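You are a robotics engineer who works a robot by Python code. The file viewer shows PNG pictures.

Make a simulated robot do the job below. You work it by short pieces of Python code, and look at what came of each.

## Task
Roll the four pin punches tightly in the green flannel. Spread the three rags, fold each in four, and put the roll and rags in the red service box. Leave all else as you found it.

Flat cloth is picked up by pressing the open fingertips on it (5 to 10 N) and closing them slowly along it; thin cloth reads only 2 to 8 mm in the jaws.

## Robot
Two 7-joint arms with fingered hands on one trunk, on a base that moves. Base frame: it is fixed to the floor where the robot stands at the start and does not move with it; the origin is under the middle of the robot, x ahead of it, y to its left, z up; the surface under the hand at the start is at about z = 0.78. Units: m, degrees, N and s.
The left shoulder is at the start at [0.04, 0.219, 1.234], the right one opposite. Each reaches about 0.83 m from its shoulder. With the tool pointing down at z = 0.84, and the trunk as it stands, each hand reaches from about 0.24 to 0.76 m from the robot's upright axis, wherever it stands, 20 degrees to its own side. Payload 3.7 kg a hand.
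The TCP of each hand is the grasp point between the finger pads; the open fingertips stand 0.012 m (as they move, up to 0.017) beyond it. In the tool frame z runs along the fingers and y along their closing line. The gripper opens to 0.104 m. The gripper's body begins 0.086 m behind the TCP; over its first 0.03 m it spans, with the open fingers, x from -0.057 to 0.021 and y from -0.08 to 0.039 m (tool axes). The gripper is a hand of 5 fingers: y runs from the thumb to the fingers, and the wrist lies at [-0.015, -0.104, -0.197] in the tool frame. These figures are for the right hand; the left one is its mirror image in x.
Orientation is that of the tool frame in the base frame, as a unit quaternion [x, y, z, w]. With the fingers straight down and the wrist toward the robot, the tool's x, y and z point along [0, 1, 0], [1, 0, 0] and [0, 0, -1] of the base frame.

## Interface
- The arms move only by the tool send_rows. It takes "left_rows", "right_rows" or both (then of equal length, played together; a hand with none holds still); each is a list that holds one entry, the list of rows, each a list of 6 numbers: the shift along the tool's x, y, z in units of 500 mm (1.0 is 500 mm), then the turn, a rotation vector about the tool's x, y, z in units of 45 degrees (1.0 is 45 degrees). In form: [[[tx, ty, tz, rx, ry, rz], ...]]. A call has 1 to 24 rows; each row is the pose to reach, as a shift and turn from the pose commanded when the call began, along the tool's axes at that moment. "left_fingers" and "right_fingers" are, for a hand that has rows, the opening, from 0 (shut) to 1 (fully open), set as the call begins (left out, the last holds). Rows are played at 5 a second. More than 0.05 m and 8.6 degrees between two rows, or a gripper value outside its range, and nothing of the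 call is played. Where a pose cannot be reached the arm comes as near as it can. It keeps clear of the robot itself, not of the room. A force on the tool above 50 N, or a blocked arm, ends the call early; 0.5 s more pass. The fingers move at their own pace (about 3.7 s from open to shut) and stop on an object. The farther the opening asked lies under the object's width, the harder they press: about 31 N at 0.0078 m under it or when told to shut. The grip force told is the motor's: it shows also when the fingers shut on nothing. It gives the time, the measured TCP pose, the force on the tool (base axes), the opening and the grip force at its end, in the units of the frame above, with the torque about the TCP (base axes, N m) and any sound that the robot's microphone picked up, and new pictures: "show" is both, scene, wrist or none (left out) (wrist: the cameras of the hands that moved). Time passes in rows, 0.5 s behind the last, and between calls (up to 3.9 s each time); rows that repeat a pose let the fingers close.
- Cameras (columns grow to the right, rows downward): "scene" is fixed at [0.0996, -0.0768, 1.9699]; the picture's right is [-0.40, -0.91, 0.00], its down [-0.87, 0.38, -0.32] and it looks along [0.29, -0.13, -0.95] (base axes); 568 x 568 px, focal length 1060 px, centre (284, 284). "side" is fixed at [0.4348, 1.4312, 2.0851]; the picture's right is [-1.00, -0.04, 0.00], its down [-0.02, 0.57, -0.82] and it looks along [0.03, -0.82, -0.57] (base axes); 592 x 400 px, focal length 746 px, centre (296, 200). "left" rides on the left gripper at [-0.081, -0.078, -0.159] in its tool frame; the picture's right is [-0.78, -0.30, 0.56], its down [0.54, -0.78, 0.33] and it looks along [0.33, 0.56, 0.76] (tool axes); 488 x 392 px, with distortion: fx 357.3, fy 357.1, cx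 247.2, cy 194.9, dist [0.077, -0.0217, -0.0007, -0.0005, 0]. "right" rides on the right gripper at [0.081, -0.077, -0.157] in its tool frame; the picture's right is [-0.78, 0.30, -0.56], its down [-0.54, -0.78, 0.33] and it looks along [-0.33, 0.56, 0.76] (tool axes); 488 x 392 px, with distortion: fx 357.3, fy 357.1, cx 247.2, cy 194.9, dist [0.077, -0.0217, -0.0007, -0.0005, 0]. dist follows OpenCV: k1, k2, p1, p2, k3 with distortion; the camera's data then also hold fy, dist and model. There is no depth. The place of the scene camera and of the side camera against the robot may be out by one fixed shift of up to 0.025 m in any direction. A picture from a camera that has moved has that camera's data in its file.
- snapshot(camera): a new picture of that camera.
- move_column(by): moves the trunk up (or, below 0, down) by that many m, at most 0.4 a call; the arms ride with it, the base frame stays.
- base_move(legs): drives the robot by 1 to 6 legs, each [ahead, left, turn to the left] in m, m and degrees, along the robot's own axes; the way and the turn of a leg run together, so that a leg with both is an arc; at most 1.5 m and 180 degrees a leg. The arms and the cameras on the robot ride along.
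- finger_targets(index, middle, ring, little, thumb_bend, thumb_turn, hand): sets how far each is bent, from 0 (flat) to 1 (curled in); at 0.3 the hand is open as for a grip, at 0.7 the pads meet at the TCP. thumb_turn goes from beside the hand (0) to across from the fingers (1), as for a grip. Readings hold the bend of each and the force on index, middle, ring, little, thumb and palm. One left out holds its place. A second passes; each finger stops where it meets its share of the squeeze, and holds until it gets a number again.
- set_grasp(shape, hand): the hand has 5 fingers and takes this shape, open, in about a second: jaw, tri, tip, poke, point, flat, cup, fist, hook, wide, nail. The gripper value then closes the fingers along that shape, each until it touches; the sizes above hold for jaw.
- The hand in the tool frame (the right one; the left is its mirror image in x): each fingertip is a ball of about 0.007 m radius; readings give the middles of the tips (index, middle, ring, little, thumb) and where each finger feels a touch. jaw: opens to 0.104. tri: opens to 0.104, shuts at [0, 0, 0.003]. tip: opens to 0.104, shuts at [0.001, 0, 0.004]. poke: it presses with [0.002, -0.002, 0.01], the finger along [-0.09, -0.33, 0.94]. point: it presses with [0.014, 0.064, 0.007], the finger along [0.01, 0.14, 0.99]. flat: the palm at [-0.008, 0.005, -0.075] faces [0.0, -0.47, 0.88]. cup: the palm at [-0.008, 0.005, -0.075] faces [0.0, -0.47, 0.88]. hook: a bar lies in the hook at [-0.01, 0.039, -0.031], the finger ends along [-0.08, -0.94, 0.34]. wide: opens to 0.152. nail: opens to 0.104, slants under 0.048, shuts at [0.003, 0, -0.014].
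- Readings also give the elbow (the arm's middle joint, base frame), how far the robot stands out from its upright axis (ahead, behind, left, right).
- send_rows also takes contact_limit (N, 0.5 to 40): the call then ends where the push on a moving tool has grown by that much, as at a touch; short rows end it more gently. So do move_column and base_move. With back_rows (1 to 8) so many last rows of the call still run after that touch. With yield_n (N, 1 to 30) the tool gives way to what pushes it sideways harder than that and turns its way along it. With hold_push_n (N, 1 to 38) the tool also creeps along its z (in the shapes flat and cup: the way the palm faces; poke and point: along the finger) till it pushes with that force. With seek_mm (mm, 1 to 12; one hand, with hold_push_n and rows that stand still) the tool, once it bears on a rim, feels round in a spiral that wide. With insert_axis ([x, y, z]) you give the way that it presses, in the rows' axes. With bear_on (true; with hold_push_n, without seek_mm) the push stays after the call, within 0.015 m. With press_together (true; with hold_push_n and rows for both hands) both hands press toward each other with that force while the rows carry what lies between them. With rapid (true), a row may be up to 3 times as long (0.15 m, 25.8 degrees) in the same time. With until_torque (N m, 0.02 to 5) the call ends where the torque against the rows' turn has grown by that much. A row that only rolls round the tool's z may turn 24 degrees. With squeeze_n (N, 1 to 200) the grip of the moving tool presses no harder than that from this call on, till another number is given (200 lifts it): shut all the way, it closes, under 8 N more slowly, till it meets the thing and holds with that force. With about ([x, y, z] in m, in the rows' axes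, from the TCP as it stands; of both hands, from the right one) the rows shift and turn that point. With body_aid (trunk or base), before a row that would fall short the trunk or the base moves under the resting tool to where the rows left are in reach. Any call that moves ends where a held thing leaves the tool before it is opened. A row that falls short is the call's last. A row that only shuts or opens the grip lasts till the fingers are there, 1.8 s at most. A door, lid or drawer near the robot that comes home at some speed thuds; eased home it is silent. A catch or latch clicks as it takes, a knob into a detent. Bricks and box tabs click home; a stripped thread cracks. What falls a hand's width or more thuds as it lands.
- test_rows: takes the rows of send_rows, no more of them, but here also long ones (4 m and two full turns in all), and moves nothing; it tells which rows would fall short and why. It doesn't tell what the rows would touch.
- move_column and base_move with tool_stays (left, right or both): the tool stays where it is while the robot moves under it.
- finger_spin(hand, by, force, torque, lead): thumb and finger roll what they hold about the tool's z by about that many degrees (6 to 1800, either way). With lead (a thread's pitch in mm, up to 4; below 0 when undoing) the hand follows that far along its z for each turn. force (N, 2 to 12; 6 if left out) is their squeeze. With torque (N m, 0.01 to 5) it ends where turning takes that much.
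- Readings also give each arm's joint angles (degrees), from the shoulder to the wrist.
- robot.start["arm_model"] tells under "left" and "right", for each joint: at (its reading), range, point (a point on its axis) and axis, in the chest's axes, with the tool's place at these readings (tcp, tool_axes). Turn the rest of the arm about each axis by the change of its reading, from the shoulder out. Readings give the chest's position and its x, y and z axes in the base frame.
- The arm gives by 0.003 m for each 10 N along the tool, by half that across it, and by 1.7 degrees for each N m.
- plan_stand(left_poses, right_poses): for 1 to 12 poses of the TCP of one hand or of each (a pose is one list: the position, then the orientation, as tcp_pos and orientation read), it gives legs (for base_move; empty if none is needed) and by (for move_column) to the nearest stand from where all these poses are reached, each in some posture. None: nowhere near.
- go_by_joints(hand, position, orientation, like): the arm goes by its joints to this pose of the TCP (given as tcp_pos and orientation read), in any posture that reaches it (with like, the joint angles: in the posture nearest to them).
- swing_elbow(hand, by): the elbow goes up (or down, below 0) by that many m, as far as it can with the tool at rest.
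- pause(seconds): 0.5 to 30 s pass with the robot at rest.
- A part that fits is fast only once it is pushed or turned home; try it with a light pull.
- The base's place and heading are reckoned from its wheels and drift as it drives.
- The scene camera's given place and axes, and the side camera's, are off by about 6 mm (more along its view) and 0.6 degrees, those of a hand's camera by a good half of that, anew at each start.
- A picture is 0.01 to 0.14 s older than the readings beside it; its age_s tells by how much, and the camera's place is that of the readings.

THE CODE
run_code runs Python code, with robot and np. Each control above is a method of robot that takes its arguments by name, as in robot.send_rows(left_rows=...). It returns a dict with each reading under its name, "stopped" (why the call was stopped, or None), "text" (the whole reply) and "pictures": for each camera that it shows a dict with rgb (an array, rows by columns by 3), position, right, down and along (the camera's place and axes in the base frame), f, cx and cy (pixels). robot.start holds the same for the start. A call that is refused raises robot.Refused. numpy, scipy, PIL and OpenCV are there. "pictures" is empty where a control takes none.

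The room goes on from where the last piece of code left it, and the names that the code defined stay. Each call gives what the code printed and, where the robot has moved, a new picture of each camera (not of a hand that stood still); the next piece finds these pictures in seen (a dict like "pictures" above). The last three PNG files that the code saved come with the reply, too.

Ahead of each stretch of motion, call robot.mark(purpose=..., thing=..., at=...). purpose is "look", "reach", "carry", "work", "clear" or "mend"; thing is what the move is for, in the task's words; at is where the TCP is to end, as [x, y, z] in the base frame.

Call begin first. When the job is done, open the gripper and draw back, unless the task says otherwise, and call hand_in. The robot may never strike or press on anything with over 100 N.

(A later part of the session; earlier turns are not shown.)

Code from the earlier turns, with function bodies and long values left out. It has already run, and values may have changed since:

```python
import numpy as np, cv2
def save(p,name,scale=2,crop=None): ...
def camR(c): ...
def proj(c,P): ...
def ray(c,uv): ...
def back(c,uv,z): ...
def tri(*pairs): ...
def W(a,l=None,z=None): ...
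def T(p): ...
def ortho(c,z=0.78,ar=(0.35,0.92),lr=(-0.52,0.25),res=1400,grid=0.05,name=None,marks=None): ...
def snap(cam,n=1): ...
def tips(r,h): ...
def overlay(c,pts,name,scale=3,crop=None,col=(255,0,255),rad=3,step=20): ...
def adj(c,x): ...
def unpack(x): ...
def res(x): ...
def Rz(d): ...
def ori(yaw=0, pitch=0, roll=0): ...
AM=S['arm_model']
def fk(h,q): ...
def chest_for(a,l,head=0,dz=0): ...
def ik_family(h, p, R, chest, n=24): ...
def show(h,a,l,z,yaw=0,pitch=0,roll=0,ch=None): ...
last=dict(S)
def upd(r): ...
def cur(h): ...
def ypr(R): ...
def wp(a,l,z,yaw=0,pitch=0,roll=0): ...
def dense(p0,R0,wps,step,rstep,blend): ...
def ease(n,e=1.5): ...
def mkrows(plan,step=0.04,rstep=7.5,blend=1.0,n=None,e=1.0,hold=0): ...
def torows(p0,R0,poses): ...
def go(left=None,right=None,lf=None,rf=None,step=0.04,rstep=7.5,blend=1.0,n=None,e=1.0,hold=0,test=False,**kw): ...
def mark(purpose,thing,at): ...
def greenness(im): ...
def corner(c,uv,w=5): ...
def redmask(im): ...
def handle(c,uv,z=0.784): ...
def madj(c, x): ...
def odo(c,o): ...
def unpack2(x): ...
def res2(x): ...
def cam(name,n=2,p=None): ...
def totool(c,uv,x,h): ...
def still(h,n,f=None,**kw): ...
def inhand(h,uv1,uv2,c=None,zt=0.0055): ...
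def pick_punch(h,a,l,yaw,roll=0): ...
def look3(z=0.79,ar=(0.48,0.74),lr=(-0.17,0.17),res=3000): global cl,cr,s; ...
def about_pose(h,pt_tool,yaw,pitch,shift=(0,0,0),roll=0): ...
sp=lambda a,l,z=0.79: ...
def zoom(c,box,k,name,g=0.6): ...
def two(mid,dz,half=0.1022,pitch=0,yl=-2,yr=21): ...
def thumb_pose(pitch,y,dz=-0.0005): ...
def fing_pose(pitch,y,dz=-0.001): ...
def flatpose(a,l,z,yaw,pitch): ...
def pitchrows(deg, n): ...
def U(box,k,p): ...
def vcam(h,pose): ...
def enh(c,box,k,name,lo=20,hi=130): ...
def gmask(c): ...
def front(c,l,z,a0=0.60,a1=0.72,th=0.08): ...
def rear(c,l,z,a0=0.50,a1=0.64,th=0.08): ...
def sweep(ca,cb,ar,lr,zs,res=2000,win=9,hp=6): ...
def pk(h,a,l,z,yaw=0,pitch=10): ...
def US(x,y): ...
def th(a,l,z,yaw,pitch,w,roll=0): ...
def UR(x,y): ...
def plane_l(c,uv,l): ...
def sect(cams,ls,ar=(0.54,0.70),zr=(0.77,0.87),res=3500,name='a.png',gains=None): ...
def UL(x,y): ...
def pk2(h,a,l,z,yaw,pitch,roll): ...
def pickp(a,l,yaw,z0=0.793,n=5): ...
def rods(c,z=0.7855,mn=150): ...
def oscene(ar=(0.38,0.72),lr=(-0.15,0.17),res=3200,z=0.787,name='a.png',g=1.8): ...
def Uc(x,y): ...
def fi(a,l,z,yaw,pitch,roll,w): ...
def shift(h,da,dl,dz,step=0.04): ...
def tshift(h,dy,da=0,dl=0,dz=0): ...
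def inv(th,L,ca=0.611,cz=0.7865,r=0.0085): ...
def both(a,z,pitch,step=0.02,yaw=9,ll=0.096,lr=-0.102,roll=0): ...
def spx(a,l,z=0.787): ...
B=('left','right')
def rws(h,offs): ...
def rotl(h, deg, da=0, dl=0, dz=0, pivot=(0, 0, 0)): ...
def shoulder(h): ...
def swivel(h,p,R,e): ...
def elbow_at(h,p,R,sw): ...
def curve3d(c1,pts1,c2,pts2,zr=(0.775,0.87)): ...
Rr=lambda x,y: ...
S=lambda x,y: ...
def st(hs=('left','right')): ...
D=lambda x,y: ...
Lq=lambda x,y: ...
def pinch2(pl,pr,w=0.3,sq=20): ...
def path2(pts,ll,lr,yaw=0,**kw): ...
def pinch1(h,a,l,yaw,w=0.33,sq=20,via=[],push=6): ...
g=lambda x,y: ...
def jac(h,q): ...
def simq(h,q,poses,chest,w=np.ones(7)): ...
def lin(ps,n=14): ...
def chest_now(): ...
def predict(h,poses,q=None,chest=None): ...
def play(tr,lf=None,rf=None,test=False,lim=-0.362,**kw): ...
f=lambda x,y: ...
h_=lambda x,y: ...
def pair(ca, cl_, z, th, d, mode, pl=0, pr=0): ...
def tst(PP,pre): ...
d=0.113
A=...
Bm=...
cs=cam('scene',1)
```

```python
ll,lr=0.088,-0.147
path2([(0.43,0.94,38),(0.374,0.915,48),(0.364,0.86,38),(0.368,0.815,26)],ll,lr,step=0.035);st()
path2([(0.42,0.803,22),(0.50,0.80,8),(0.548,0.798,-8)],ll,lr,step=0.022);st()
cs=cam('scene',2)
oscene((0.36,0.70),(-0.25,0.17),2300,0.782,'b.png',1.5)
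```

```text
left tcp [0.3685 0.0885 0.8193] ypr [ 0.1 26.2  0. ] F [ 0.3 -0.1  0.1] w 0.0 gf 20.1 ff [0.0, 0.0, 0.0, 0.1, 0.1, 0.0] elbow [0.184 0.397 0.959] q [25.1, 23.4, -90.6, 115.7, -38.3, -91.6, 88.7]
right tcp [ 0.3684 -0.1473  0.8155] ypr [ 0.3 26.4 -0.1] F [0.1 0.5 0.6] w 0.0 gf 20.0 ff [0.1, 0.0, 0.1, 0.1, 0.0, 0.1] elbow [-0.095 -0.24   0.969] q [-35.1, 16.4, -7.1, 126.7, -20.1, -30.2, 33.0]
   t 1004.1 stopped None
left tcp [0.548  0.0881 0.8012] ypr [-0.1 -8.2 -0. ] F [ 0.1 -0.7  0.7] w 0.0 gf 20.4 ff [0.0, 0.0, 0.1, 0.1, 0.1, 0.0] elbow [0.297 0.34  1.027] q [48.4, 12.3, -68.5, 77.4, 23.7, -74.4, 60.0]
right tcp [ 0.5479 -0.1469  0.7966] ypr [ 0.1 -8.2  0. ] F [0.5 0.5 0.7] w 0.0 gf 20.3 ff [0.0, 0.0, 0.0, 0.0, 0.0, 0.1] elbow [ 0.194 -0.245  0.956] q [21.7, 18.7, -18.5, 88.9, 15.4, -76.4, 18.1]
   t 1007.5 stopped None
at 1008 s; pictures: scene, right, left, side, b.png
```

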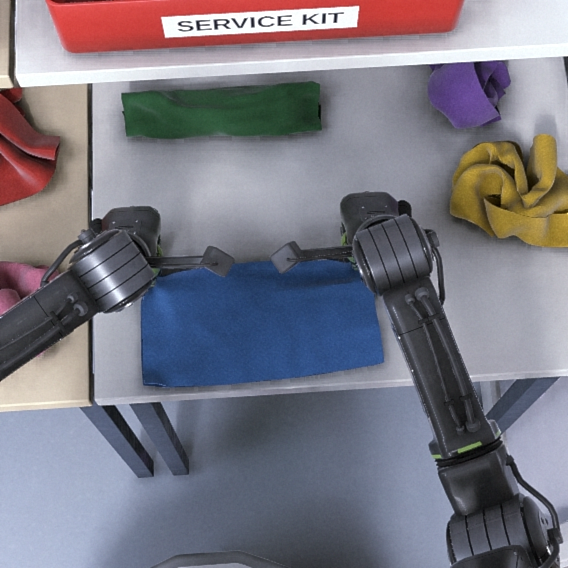

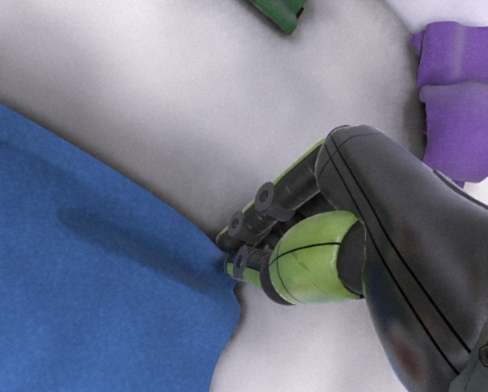

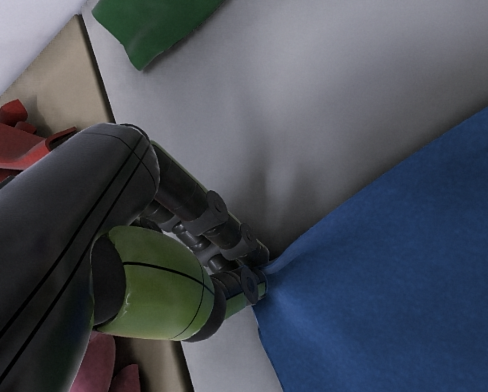

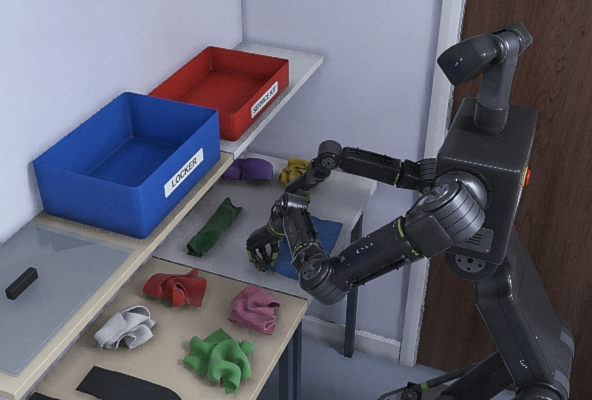

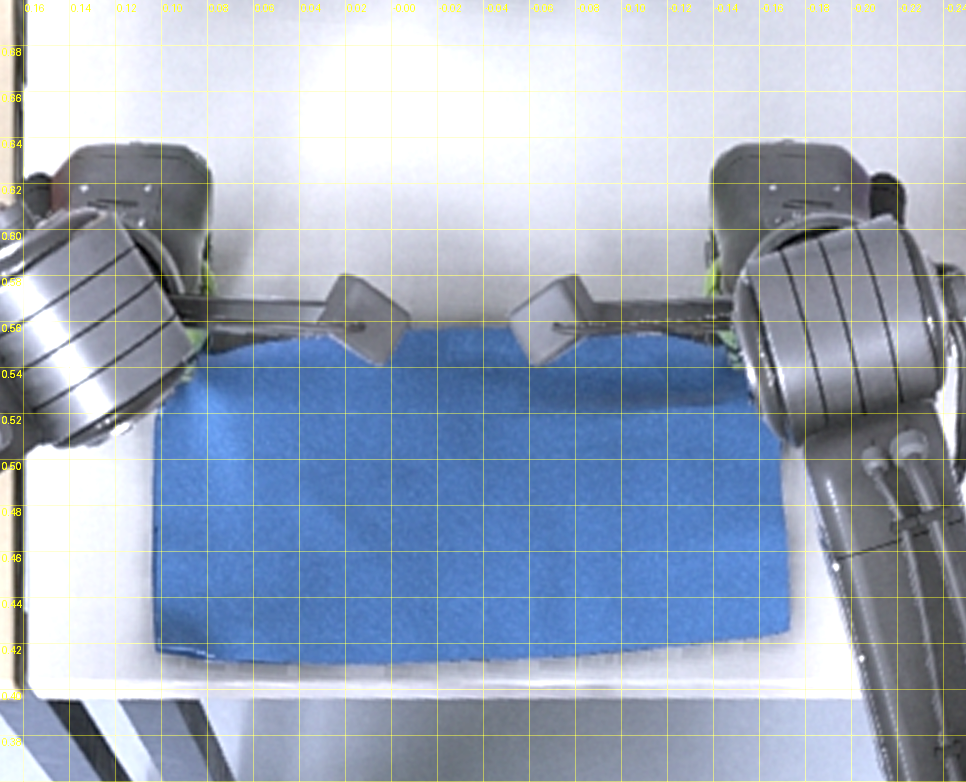

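```python
mark('clear','blue rag',[0.555,0.07,0.865])
still(B,3,0.25)
go(left=[wp(0.551,0.096,0.825,0,-6,0)+(0.015,),wp(0.555,0.09,0.86,-20,0,0),wp(0.555,0.06,0.865,-58,0,0)],
   right=[wp(0.551,-0.154,0.82,0,-6,0)+(0.015,),wp(0.52,-0.15,0.855,20,0,0),wp(0.46,-0.125,0.86,58,0,0)],lf=0.6,rf=0.6,step=0.035)
st()
cs=cam('scene',3);cl=cam('left',2);cr=cam('right',2)
oscene((0.36,0.70),(-0.25,0.17),2300,0.782,'b.png',1.5)
```

```text
left tcp [0.5552 0.0598 0.865 ] ypr [-58.3  -0.1   0. ] F [ 0.2 -0.5  0.8] w 0.0616 gf 0.1 ff [0.1, 0.0, 0.0, 0.1, 0.0, 0.1] elbow [0.322 0.381 1.081] q [59.4, 20.0, -73.5, 77.9, 64.7, -51.6, -6.3]
right tcp [ 0.4598 -0.1246  0.8598] ypr [57.9  0.1  0.1] F [0.1 0.  0.8] w 0.0611 gf 0.0 ff [0.0, 0.1, 0.0, 0.0, 0.1, 0.1] elbow [ 0.154 -0.338  0.992] q [16.1, 37.7, -19.5, 106.5, 61.0, -74.0, -30.9]
   t 1011.6 stopped None
at 1012 s; pictures: scene, right, left, side, b.png
```

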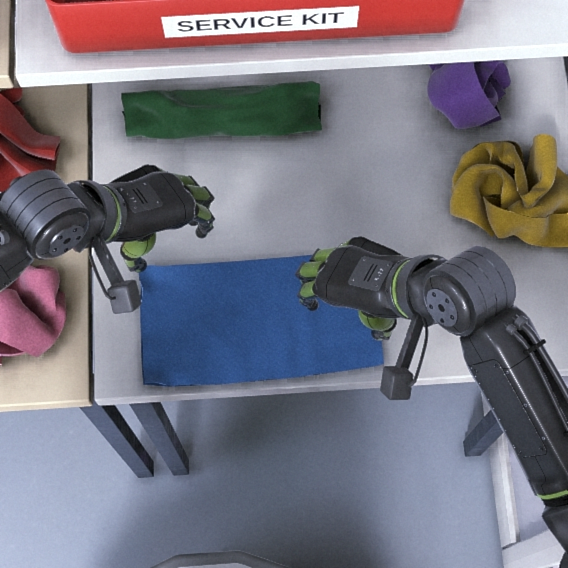

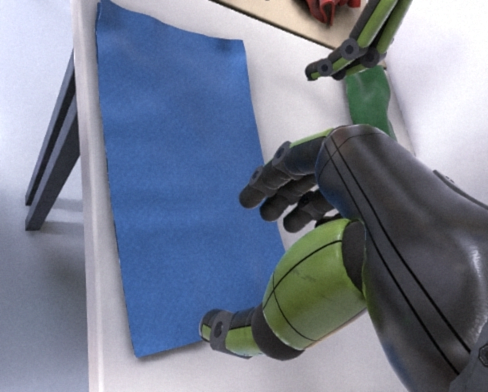

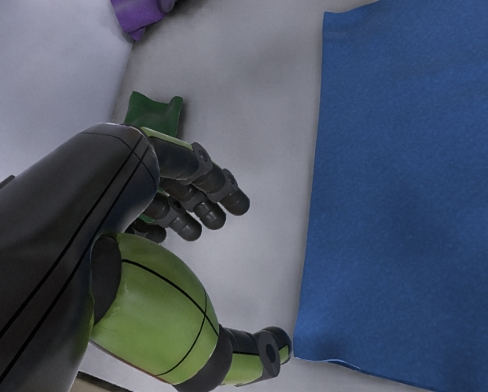

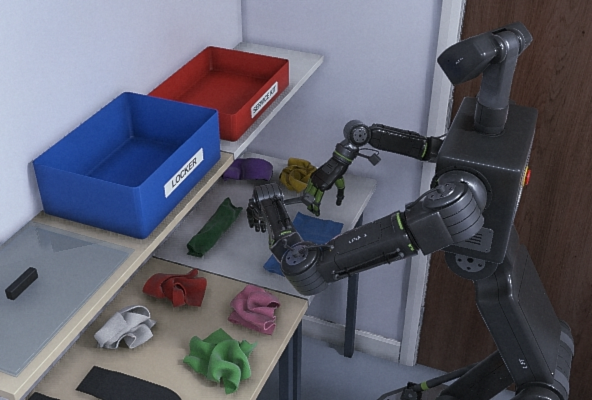

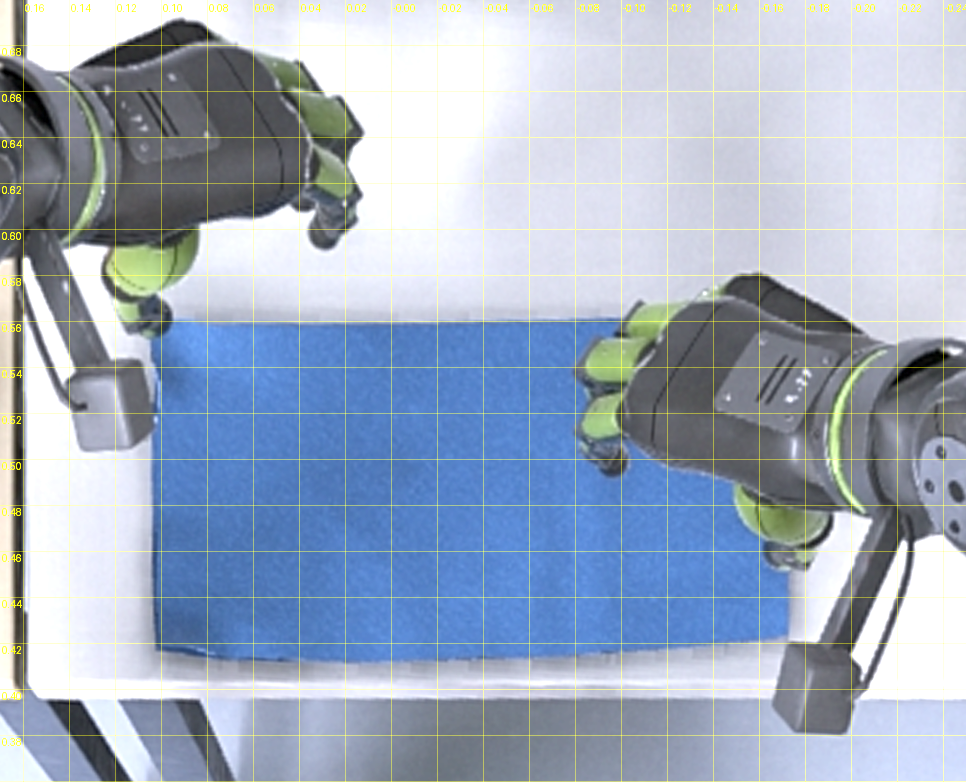

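```python
print(T(back(cl,(324,12),0.785)).round(3),T(back(cl,(295,357),0.785)).round(3),T(back(cr,(137,357),0.783)).round(3),T(back(cr,(100,1),0.783)).round(3))
L=[wp(0.546,-0.01,0.85,-84,0,0),wp(0.542,-0.031,0.828,-89,0,0),wp(0.542,-0.031,0.799,-89,0,0)+(0.012,)]
R=[wp(0.432,-0.06,0.845,86,0,0),wp(0.431,-0.035,0.823,91,0,0),wp(0.431,-0.035,0.794,91,0,0)+(0.012,)]
go(left=L,right=R,step=0.03,test=True)
```

```text
[ 0.57  -0.179  0.785] [0.561 0.106 0.785] [ 0.425 -0.169  0.783] [0.419 0.102 0.783]
left elbow l min 0.247 max 0.371 zmax 1.082 wrist l min 0.074 q end [ 59.  -5. -72.  38.  88. -55. -62.] margin [109.  18.  73.  36.  76.  58. 110.]
right elbow l min -0.335 max -0.285 zmax 0.991 wrist l min -0.216 q end [ 23.  28. -35.  92.  67. -77. -61.] margin [ 83.  51. 112.  39.  95.  35. 111.]
['every row is in reach', 'left fingertips at the last pose, as now bent (base frame): [[0.479, -0.251, 0.795], [0.495, -0.257, 0.795], [0.51, -0.262, 0.798], [0.525, -0.27, 0.811], [0.51, -0.18, 0.796]]', 'right fingertips at the last pose, as now bent (base frame): [[0.399, -0.144, 0.791], [0.415, -0.15, 0.791], [0.432, -0.154, 0.794], [0.446, -0.158, 0.807], [0.379, -0.219, 0.792]]']
at 1012 s; pictures: scene, side
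```

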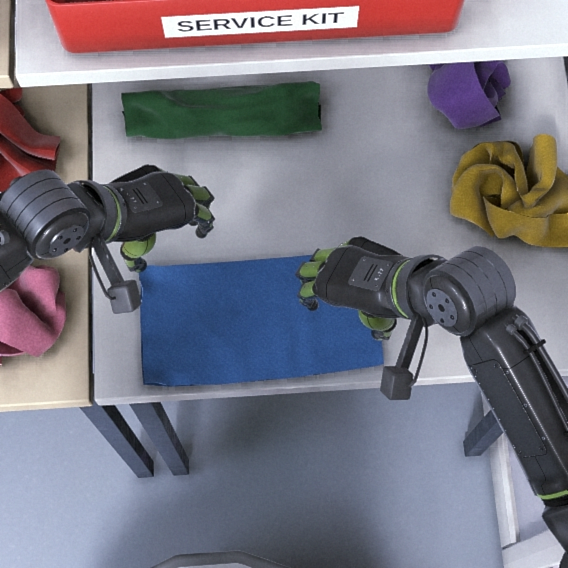

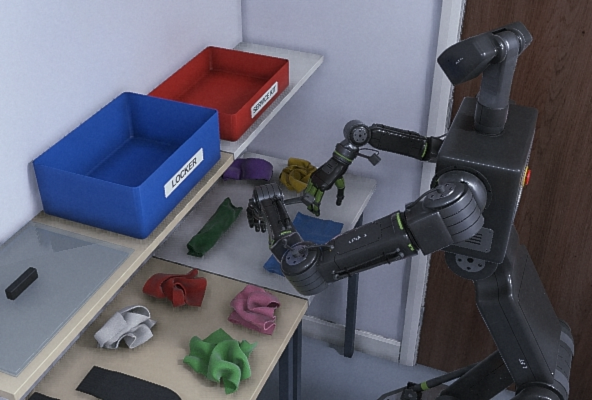

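```python
mark('reach','blue rag',[0.431,-0.034,0.79])
L=[wp(0.546,-0.01,0.85,-84,0,0),wp(0.542,-0.033,0.828,-89,0,0),wp(0.542,-0.033,0.799,-89,0,0)+(0.012,)]
R=[wp(0.432,-0.06,0.845,86,0,0),wp(0.431,-0.034,0.823,91,0,0),wp(0.431,-0.034,0.794,91,0,0)+(0.012,)]
go(left=L,right=R,lf=0.62,rf=0.62,step=0.03)
still(B,5,None,hold_push_n=6);st()
still(B,14,0.0,hold_push_n=6,squeeze_n=24);st()
cs=cam('scene',2);cl=cam('left',2);cr=cam('right',2)
enh(cr,(80,120,340,392),3.5,'a.png',0,220)
enh(cl,(180,100,488,392),3,'b.png',0,200)
```

```text
left tcp [ 0.5426 -0.0334  0.7947] ypr [-88.8   0.3   0.1] F [ 0.3 -0.2  5.5] w 0.0637 gf 0.0 ff [0.0, 0.1, 0.0, 0.0, 0.0, 0.0] elbow [0.333 0.249 1.077] q [59.9, -4.1, -77.3, 38.2, 93.3, -52.6, -62.0]
right tcp [ 0.4317 -0.0338  0.7904] ypr [90.8  0.2  0.3] F [-0.  -0.8  5.1] w 0.0634 gf 0.1 ff [0.0, 0.0, 0.0, 0.1, 0.0, 0.0] elbow [ 0.194 -0.285  0.975] q [23.5, 27.6, -35.3, 91.7, 67.4, -76.6, -60.5]
   t 1015.9 stopped None
left tcp [ 0.5418 -0.0344  0.7963] ypr [-88.8   0.1   0. ] F [-1.6  0.1  7.5] w 0.0 gf 24.5 ff [0.1, 0.0, 0.0, 0.0, 0.0, 0.0] elbow [0.334 0.248 1.078] q [60.1, -4.3, -77.2, 38.3, 92.9, -52.9, -61.5]
right tcp [ 0.4324 -0.034   0.7902] ypr [90.8  0.  -0.1] F [2.  0.2 5.8] w 0.0 gf 24.7 ff [0.0, 0.0, 0.0, 0.0, 0.0, 0.1] elbow [ 0.194 -0.285  0.975] q [23.6, 27.6, -35.4, 91.7, 67.2, -76.5, -60.5]
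   t 1022.3 stopped None
at 1022 s; pictures: scene, right, left, side, a.png, b.png
```

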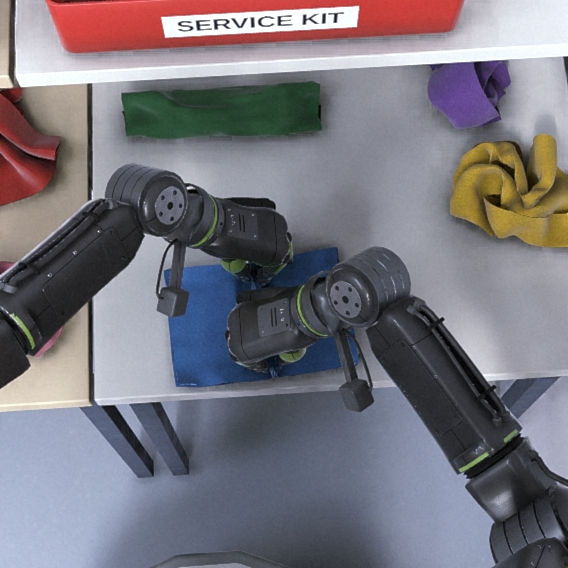

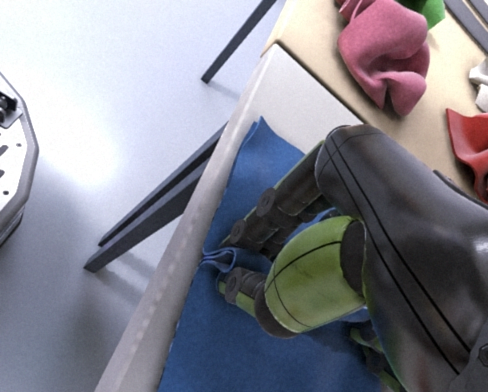

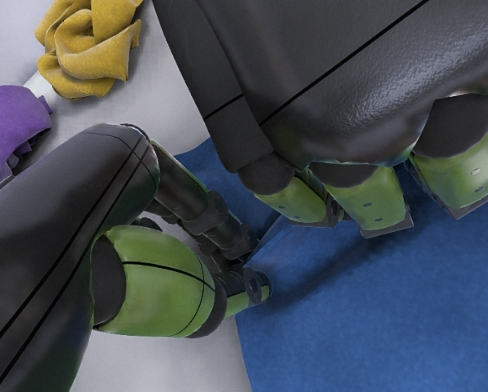

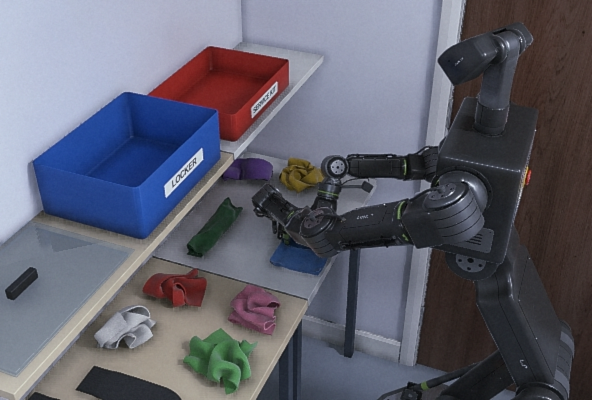

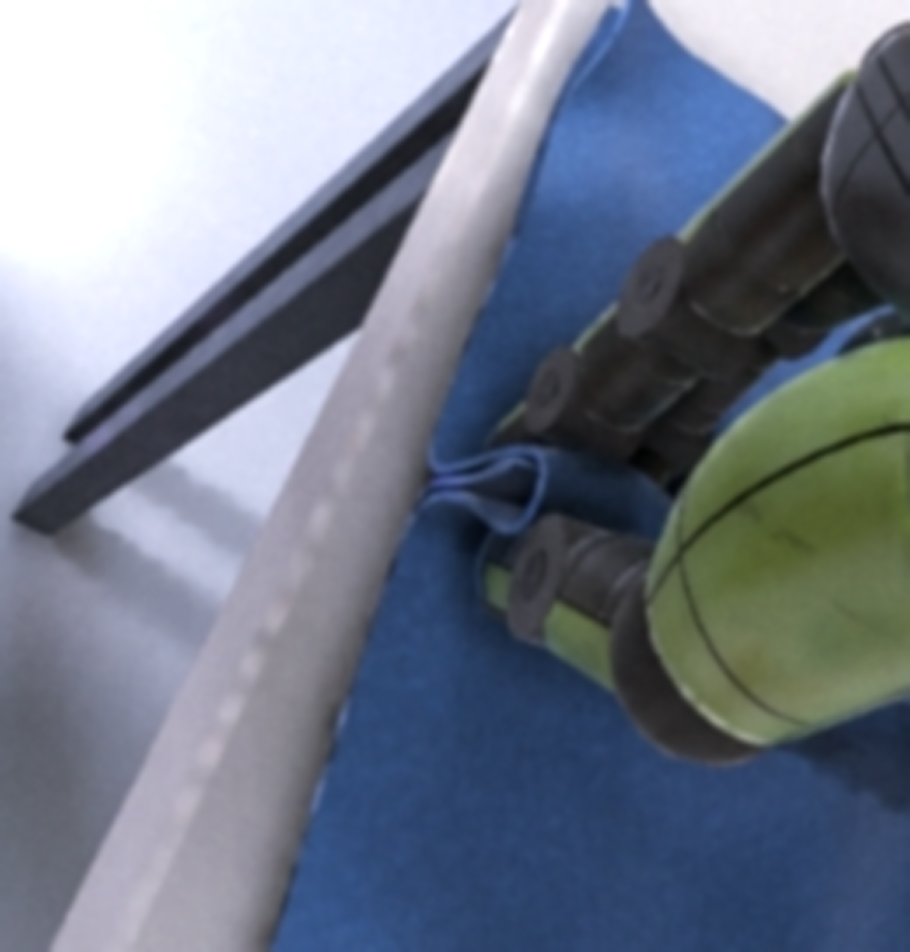

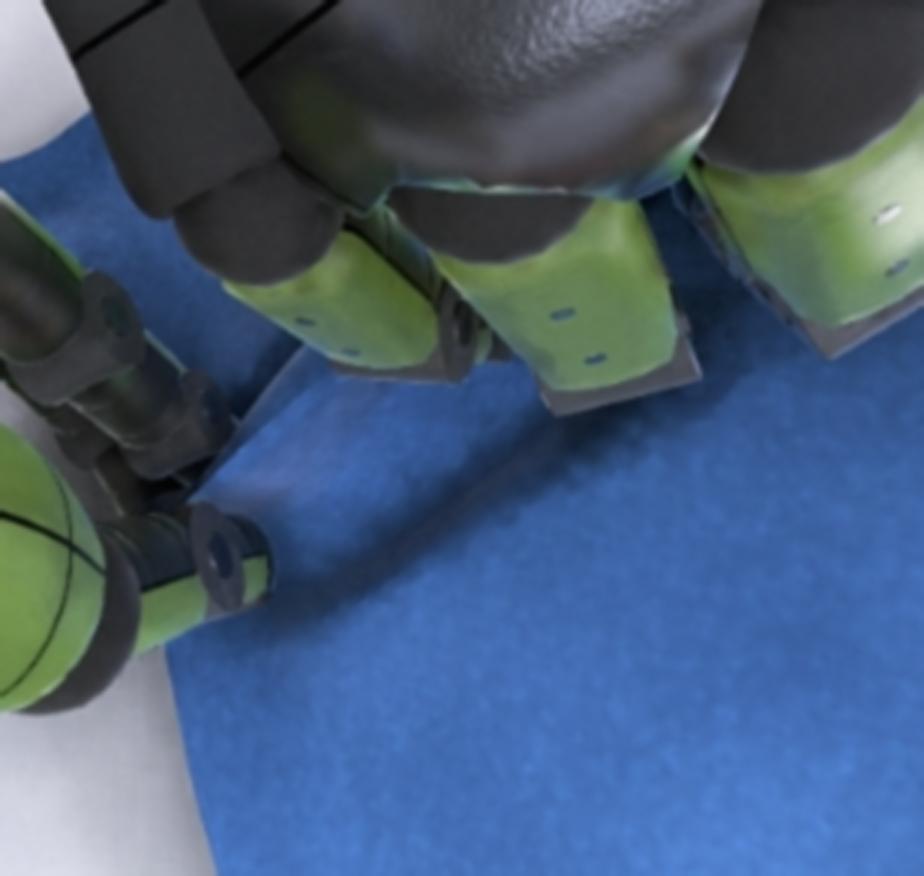

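```python
def pr2(ca,cl_,z,th,pl=0,pr=0,d=0.1075,step=None):
    a,b=pair(ca,cl_,z,th,d,'B',pl,pr)
    return (a,b) if step is None else (a+(step,),b+(step,))
def chk(PP,verbose=True,chest=None):
    for k,h in enumerate(B):
        q=last[h+'_joint angles'];p0,R0=cur(h);rg=np.array(AM[h]['range'])
        for P_ in PP:
            f,Ln=dense(p0,R0,[P_[k][:2]],0.02,5,0.01)
            ps=[f(s) for s in np.linspace(0,Ln,int(Ln)+2)]
            Q,P=predict(h,ps,q,chest);q=Q[-1];p0,R0=P_[k][:2]
            if verbose: print(h,T(p0).round(3),q.round(0),'elbow',P[-1,3].round(3),'wrist',P[-1,5].round(3),'mg',np.minimum(Q-rg[:,0],rg[:,1]-Q).min().round(0))
PP=[pr2(0.487,-0.034,0.86,1),pr2(0.48,-0.04,0.92,5),pr2(0.42,-0.07,0.925,45,10,-14),pr2(0.365,-0.10,0.915,80,20,-22),pr2(0.358,-0.11,0.86,86,20,-18),pr2(0.362,-0.11,0.815,86,16,-12),pr2(0.42,-0.13,0.803,86,8,-6),pr2(0.52,-0.16,0.80,86,-5,0),pr2(0.52,-0.25,0.80,86,-5,0)]
chk(PP)
```

```text
left [ 0.541 -0.033  0.865] [ 66.   1. -78.  51.  92. -57. -50.] elbow [0.349 0.277 1.104] wrist [0.554 0.072 1.062] mg 18.0
left [ 0.534 -0.035  0.925] [ 71.   5. -78.  63.  89. -58. -35.] elbow [0.359 0.301 1.13 ] wrist [0.539 0.07  1.122] mg 24.0
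left [ 0.458 -0.032  0.93 ] [ 61.  17. -82. 106.  30. -61.  47.] elbow [0.328 0.365 1.082] wrist [0.372 0.076 1.106] mg 28.0
left [ 0.374 -0.047  0.92 ] [  44.    1.  -91.  113.  -13. -104.   80.] elbow [0.279 0.275 1.004] wrist [ 0.214 -0.004  1.07 ] mg 11.0
left [ 0.362 -0.056  0.865] [  39.   -3.  -95.  103.  -19. -103.   87.] elbow [0.254 0.257 0.983] wrist [ 0.198 -0.03   1.015] mg 11.0
left [ 0.366 -0.056  0.82 ] [ 37.  -2. -95.  97. -17. -96.  89.] elbow [0.245 0.261 0.976] wrist [ 0.212 -0.031  0.981] mg 12.0
left [ 0.424 -0.076  0.808] [ 41.  -6. -87.  84.  -4. -86.  83.] elbow [0.264 0.24  0.994] wrist [ 0.294 -0.052  0.989] mg 17.0
left [ 0.524 -0.106  0.805] [ 52. -20. -74.  46.  16. -69.  66.] elbow [0.292 0.165 1.056] wrist [ 0.438 -0.085  1.011] mg 3.0
left [ 0.524 -0.196  0.805] [ 57. -41. -74.  11.  16. -55.  64.] elbow [0.252 0.068 1.111] wrist [ 0.424 -0.148  1.011] mg -18.0
right [ 0.433 -0.035  0.86 ] [ 28.  30. -33. 100.  70. -84. -53.] elbow [ 0.211 -0.295  0.991] wrist [ 0.45  -0.139  1.057] mg 31.0
right [ 0.426 -0.045  0.92 ] [ 33.  32. -31. 105.  76. -92. -50.] elbow [ 0.228 -0.306  1.009] wrist [ 0.451 -0.147  1.117] mg 23.0
right [ 0.382 -0.108  0.925] [  39.   38.  -40.  111.   81. -109.  -77.] elbow [ 0.239 -0.333  1.041] wrist [ 0.43  -0.135  1.142] mg 6.0
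right [ 0.356 -0.153  0.915] [  37.   47.  -46.  122.   77. -112. -108.] elbow [ 0.214 -0.371  1.06 ] wrist [ 0.381 -0.142  1.137] mg 3.0
right [ 0.354 -0.164  0.86 ] [  34.   47.  -50.  115.   72. -108. -120.] elbow [ 0.201 -0.371  1.051] wrist [ 0.394 -0.151  1.08 ] mg 3.0
right [ 0.358 -0.164  0.815] [  33.   44.  -52.  103.   72. -107. -126.] elbow [ 0.207 -0.355  1.036] wrist [ 0.42  -0.153  1.03 ] mg 7.0
right [ 0.416 -0.184  0.803] [  42.   37.  -54.   81.   73. -110. -139.] elbow [ 0.249 -0.323  1.041] wrist [ 0.5   -0.174  1.01 ] mg 5.0
right [ 0.516 -0.214  0.8  ] [  63.   14.  -61.   19.   66. -109. -172.] elbow [ 0.346 -0.205  1.098] wrist [ 0.621 -0.206  0.997] mg -0.0
right [ 0.516 -0.304  0.8  ] [  66.   17.  -63.    9.   64. -106. -186.] elbow [ 0.348 -0.224  1.112] wrist [ 0.613 -0.288  1.004] mg -14.0
at 1022 s; pictures: none, as the robot has not moved
```

```python
PP=[pr2(0.487,-0.034,0.86,1),pr2(0.48,-0.034,0.915,5,0,-4),pr2(0.42,-0.03,0.92,42,10,-18),pr2(0.365,-0.03,0.905,74,20,-28),pr2(0.356,-0.03,0.86,80,20,-24),pr2(0.362,-0.03,0.818,80,16,-18),pr2(0.42,-0.04,0.803,80,8,-12),pr2(0.525,-0.055,0.80,80,-6,-4)]
chk(PP)
r=robot.test_rows(left_rows=[torows(*cur('left'),[p[0] for p in PP])],right_rows=[torows(*cur('right'),[p[1] for p in PP])]);print(r['text'][:400])
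```

```text
left [ 0.541 -0.033  0.865] [ 66.   1. -78.  51.  92. -57. -50.] elbow [0.349 0.277 1.104] wrist [0.554 0.072 1.062] mg 18.0
left [ 0.534 -0.029  0.92 ] [ 70.   6. -78.  64.  89. -58. -36.] elbow [0.358 0.306 1.127] wrist [0.539 0.076 1.117] mg 24.0
left [0.46  0.006 0.925] [ 59.  24. -80. 109.  34. -57.  40.] elbow [0.314 0.403 1.082] wrist [0.379 0.118 1.101] mg 29.0
left [0.38  0.022 0.91 ] [ 39.  17. -86. 125. -14. -93.  72.] elbow [0.252 0.366 0.992] wrist [0.225 0.082 1.06 ] mg 19.0
left [0.365 0.023 0.865] [ 33.  15. -90. 119. -23. -94.  78.] elbow [0.228 0.356 0.971] wrist [0.205 0.066 1.015] mg 19.0
left [0.371 0.023 0.823] [ 32.  16. -89. 113. -20. -88.  80.] elbow [0.223 0.358 0.969] wrist [0.222 0.065 0.984] mg 21.0
left [0.429 0.013 0.808] [ 38.  12. -82. 101.  -4. -81.  75.] elbow [0.253 0.34  0.985] wrist [0.303 0.05  0.989] mg 27.0
left [ 0.534 -0.002  0.805] [ 50.   1. -73.  70.  22. -70.  57.] elbow [0.306 0.279 1.032] wrist [0.455 0.027 1.012] mg 24.0
right [ 0.433 -0.035  0.86 ] [ 28.  30. -33. 100.  70. -84. -53.] elbow [ 0.211 -0.295  0.991] wrist [ 0.45  -0.139  1.057] mg 31.0
right [ 0.426 -0.039  0.915] [ 34.  30. -34. 105.  73. -93. -47.] elbow [ 0.236 -0.298  1.01 ] wrist [ 0.449 -0.127  1.119] mg 22.0
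right [ 0.38  -0.066  0.92 ] [  41.   32.  -46.  113.   74. -108.  -68.] elbow [ 0.256 -0.305  1.032] wrist [ 0.417 -0.084  1.14 ] mg 7.0
right [ 0.35  -0.082  0.905] [  41.   37.  -56.  125.   67. -110.  -90.] elbow [ 0.245 -0.325  1.039] wrist [ 0.354 -0.067  1.128] mg 5.0
right [ 0.347 -0.083  0.86 ] [  38.   38.  -59.  119.   66. -105. -101.] elbow [ 0.233 -0.328  1.031] wrist [ 0.364 -0.071  1.083] mg 5.0
right [ 0.353 -0.083  0.818] [  36.   36.  -60.  108.   67. -102. -108.] elbow [ 0.231 -0.319  1.022] wrist [ 0.393 -0.075  1.038] mg 10.0
right [ 0.411 -0.093  0.803] [  42.   30.  -59.   88.   72. -104. -120.] elbow [ 0.262 -0.292  1.029] wrist [ 0.473 -0.089  1.018] mg 11.0
right [ 0.516 -0.108  0.8  ] [  59.   12.  -61.   37.   73. -106. -148.] elbow [ 0.337 -0.196  1.078] wrist [ 0.607 -0.109  1.004] mg 9.0
every row is in reach
left fingertips at the last pose, as now bent (base frame): [[0.5, -0.193, 0.798], [0.509, -0.181, 0.796], [0.513, -0.162, 0.801], [0.525, -0.151, 0.814], [0.491, -0.18, 0.799]]
right fingertips at the last pose, as now bent (base frame): [[0.442, -0.284, 0.795], [0.451, -0.272, 0.794], [0.459, -0.255, 0.798], [0.464, -0.241, 0.81], [0.459, -0.287, 0.797]]
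at 1022 s; pictures: scene, side
```

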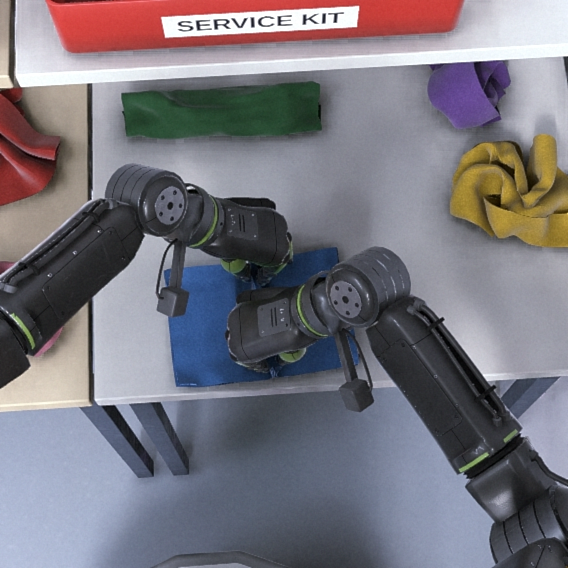

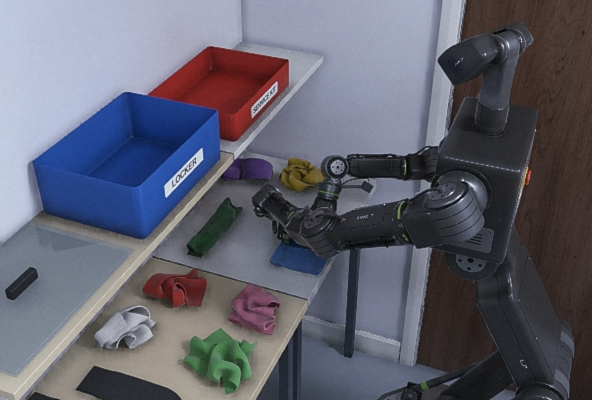

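```python
from scipy.ndimage import gaussian_filter1d
def pairrows(keys,step=0.03,rstep=6.5,d=0.1075):
    K=np.array(keys,float);s=[0]
    for a,b in zip(K[:-1],K[1:]):
        s.append(s[-1]+max(np.linalg.norm(b[:3]-a[:3])/step,np.hypot(b[3]-a[3],np.abs(b[4:6]-a[4:6]).max())/rstep,1e-3))
    s=np.array(s);n=1
    while ease(n,1.0)[1]<s[-1]: n+=1
    out={'left':[],'right':[]}
    for x in ease(n,1.0)[0]:
        t=min(x,1)*s[-1];b=min(0.8,t,s[-1]-t);ts=t+np.linspace(-b,b,7)
        k=[np.interp(ts,s,K[:,j]).mean() for j in range(6)]
        a_,b_=pr2(*k,d=d);out['left'].append(a_);out['right'].append(b_)
    return out
mark('work','blue rag',[0.516,-0.108,0.80])
play(pairrows([(0.487,-0.034,0.7905,0.5,0,0),(0.487,-0.034,0.86,1,0,0)],0.018,d=0.108));st()
cr=cam('right',2);cl=cam('left',1)
enh(cr,(60,120,320,392),3.5,'a.png',0,220)
```

```text
left tcp [ 0.5404 -0.032   0.8627] ypr [-88.8  -0.1  -0.1] F [-1.5 -1.1  0.3] w 0.0 gf 23.6 ff [0.0, 0.1, 0.0, 0.0, 0.0, 0.0] elbow [0.35  0.284 1.105] q [66.1, 2.2, -79.5, 53.5, 92.4, -55.8, -48.8]
right tcp [ 0.4326 -0.0353  0.857 ] ypr [91.  -0.   0.2] F [1.4 0.7 0.4] w 0.0 gf 23.9 ff [0.0, 0.0, 0.0, 0.0, 0.2, 0.1] elbow [ 0.209 -0.297  0.989] q [27.5, 29.9, -33.4, 100.3, 70.0, -83.6, -52.0]
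   t 1023.8 stopped None
at 1024 s; pictures: scene, right, left, side, a.png
```

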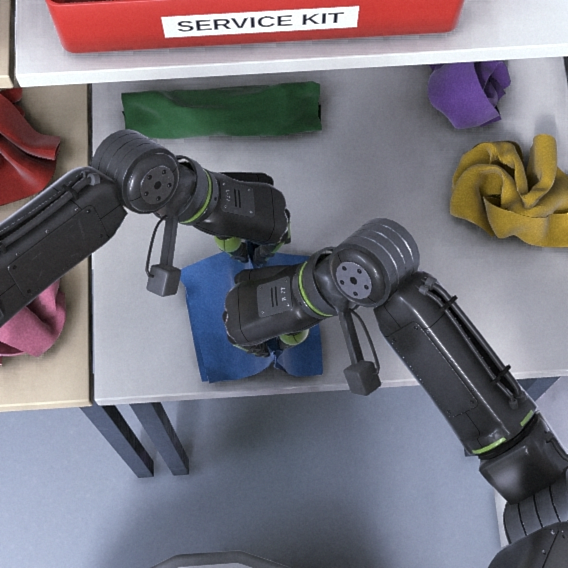

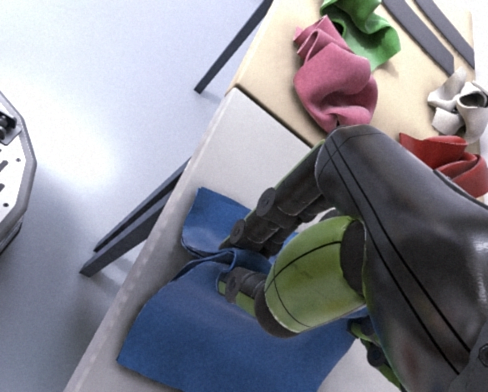

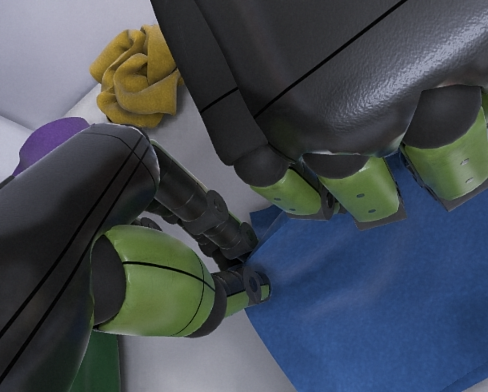

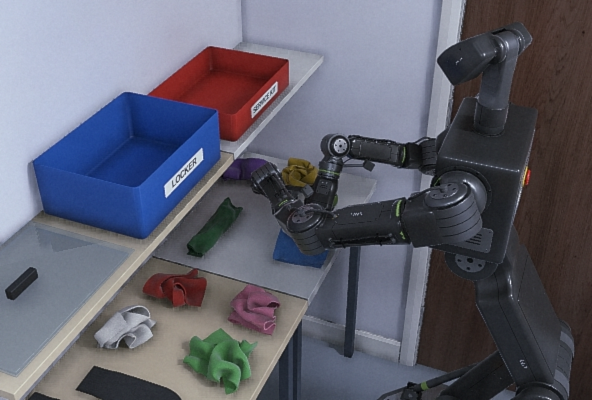

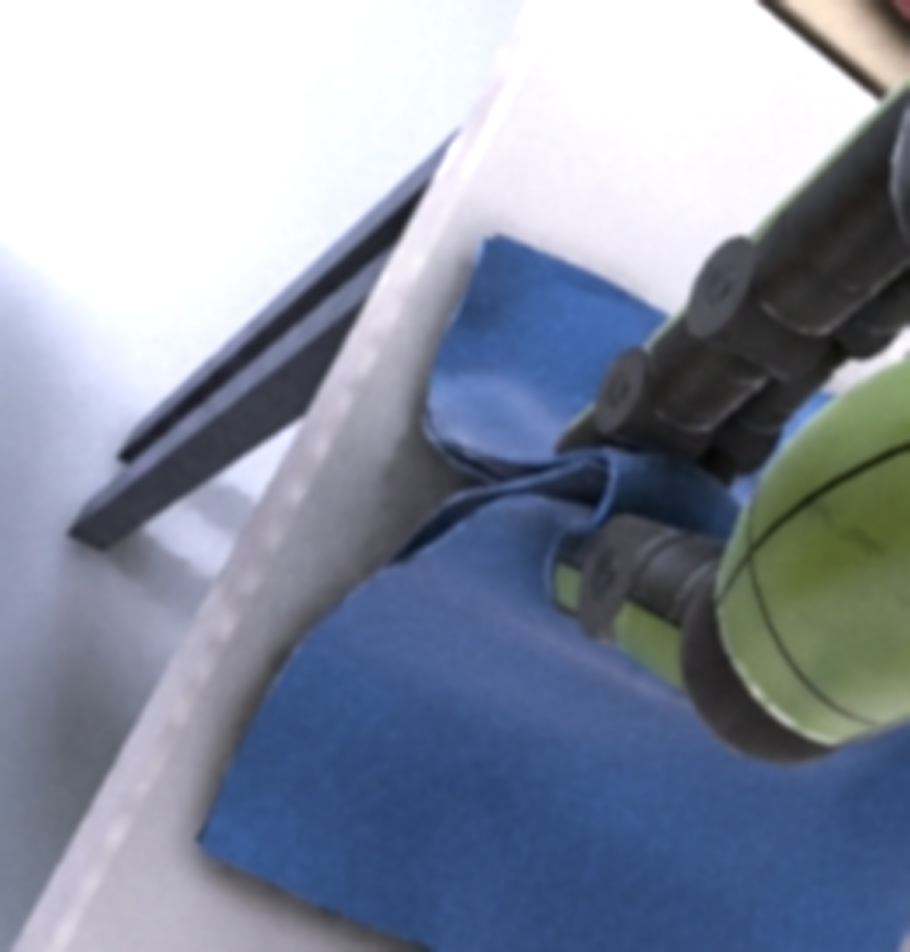

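```python
K1=[(0.487,-0.034,0.858,1,0,0),(0.48,-0.034,0.915,5,0,-4),(0.42,-0.03,0.92,42,10,-18),(0.365,-0.03,0.905,74,20,-28),(0.356,-0.03,0.86,80,20,-24),(0.362,-0.03,0.818,80,16,-18)]
play(pairrows(K1,0.03,d=0.106));st()
cr=cam('right',1);cl=cam('left',1);cs=cam('scene',1);cd=cam('side',1)
enh(cr,(60,120,320,392),3.5,'a.png',0,220)
```

```text
left tcp [0.3724 0.0215 0.8236] ypr [-9.6 16.6 -0.5] F [ 0.5 -4.8  0.7] w 0.0 gf 23.8 ff [0.0, 0.0, 0.0, 0.1, 0.1, 0.0] elbow [0.226 0.359 0.969] q [32.8, 16.1, -90.1, 113.4, -20.2, -88.0, 81.8]
right tcp [ 0.3519 -0.0804  0.8183] ypr [170.5 -17.6   0.1] F [-0.2  4.7  0.4] w 0.0 gf 23.8 ff [0.0, 0.0, 0.1, 0.1, 0.0, 0.0] elbow [ 0.256 -0.331  1.053] q [45.8, 38.6, -72.2, 108.8, 73.3, -94.5, -104.2]
   t 1027.7 stopped None
at 1029 s; pictures: scene, right, left, side, a.png
```

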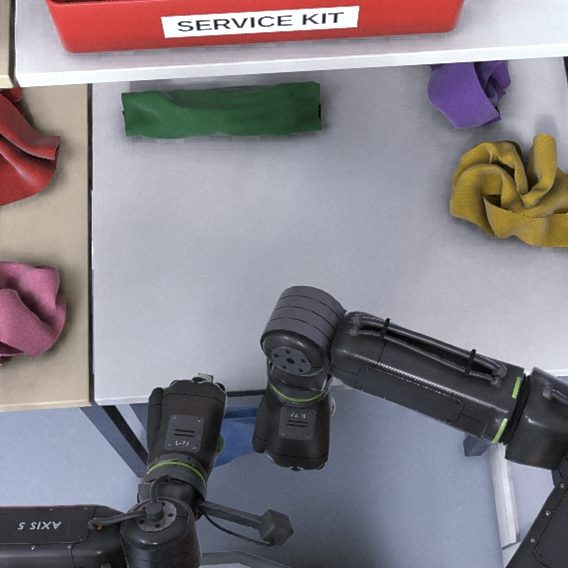

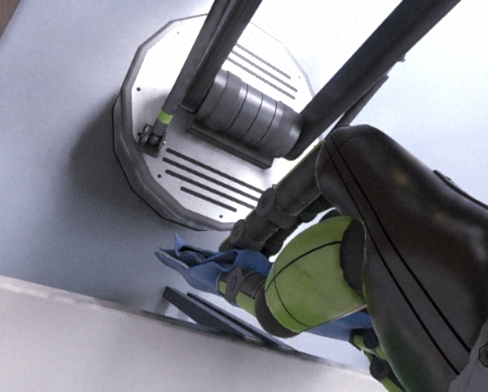

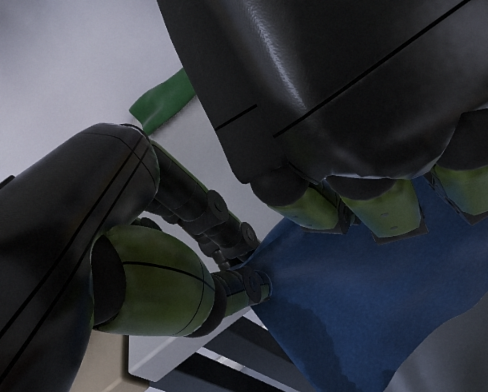

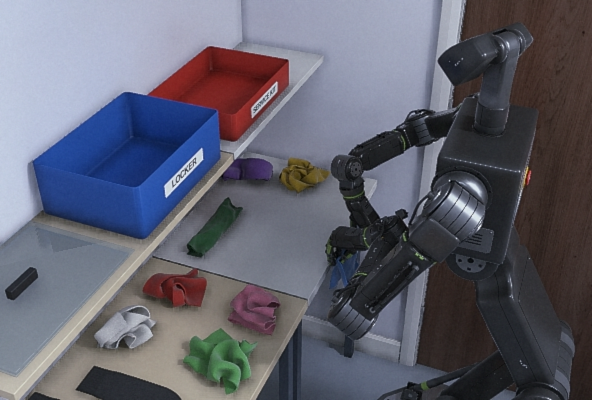

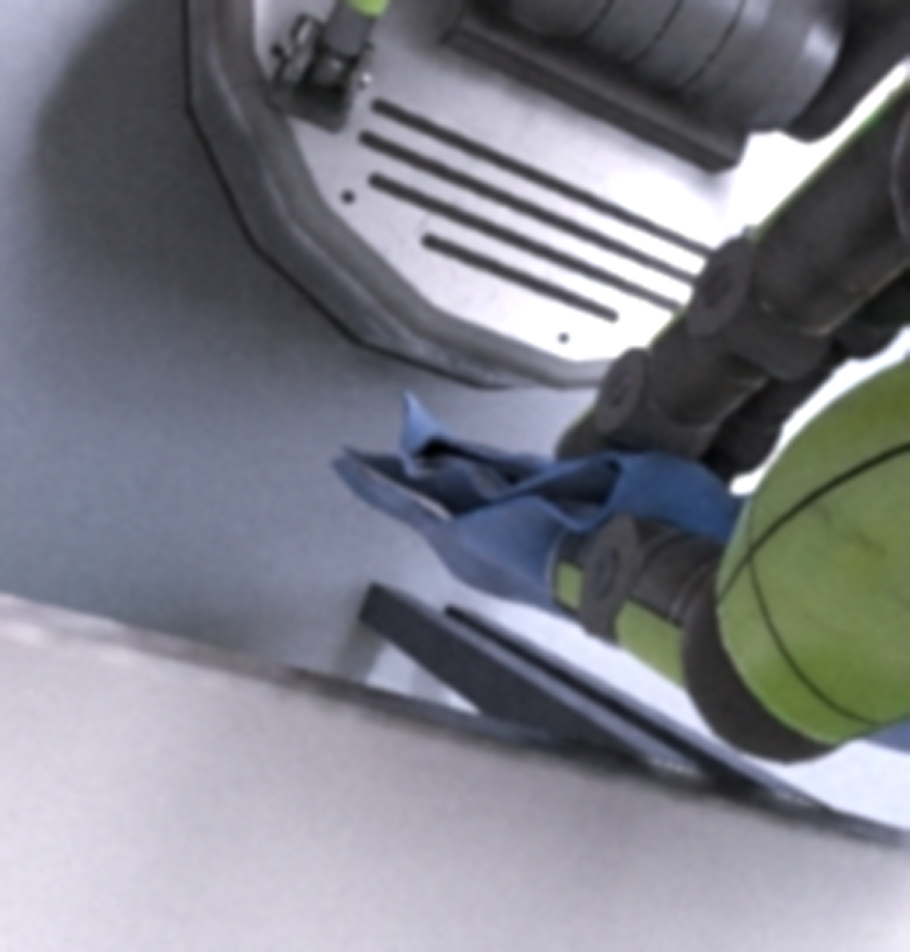

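```python
K2=[(0.362,-0.03,0.818,80,16,-18),(0.415,-0.038,0.803,80,8,-12),(0.48,-0.048,0.80,80,0,-7),(0.53,-0.056,0.80,80,-8,-4)]
play(pairrows(K2,0.022,d=0.102));st()
cr=cam('right',1);cl=cam('left',1);cs=cam('scene',2);cd=cam('side',1)
oscene((0.36,0.66),(-0.22,0.12),2800,0.782,'b.png',1.5)
```

```text
left tcp [ 0.5387 -0.0058  0.8036] ypr [-10.   -8.2   0.6] F [ 0.3 -3.7  1.4] w 0.0 gf 24.0 ff [0.0, 0.0, 0.1, 0.1, 0.0, 0.0] elbow [0.308 0.27  1.037] q [51.2, -0.3, -72.5, 67.2, 24.0, -71.4, 55.2]
right tcp [ 0.5224 -0.1074  0.8014] ypr [169.9  -4.1  -0.2] F [-0.9  3.2 -0.1] w 0.0 gf 24.3 ff [0.0, 0.0, 0.0, 0.0, 0.0, 0.1] elbow [ 0.344 -0.2    1.09 ] q [62.1, 13.1, -70.4, 36.6, 81.4, -103.2, -147.3]
   t 1030.8 stopped None
at 1031 s; pictures: scene, right, left, side, b.png
```

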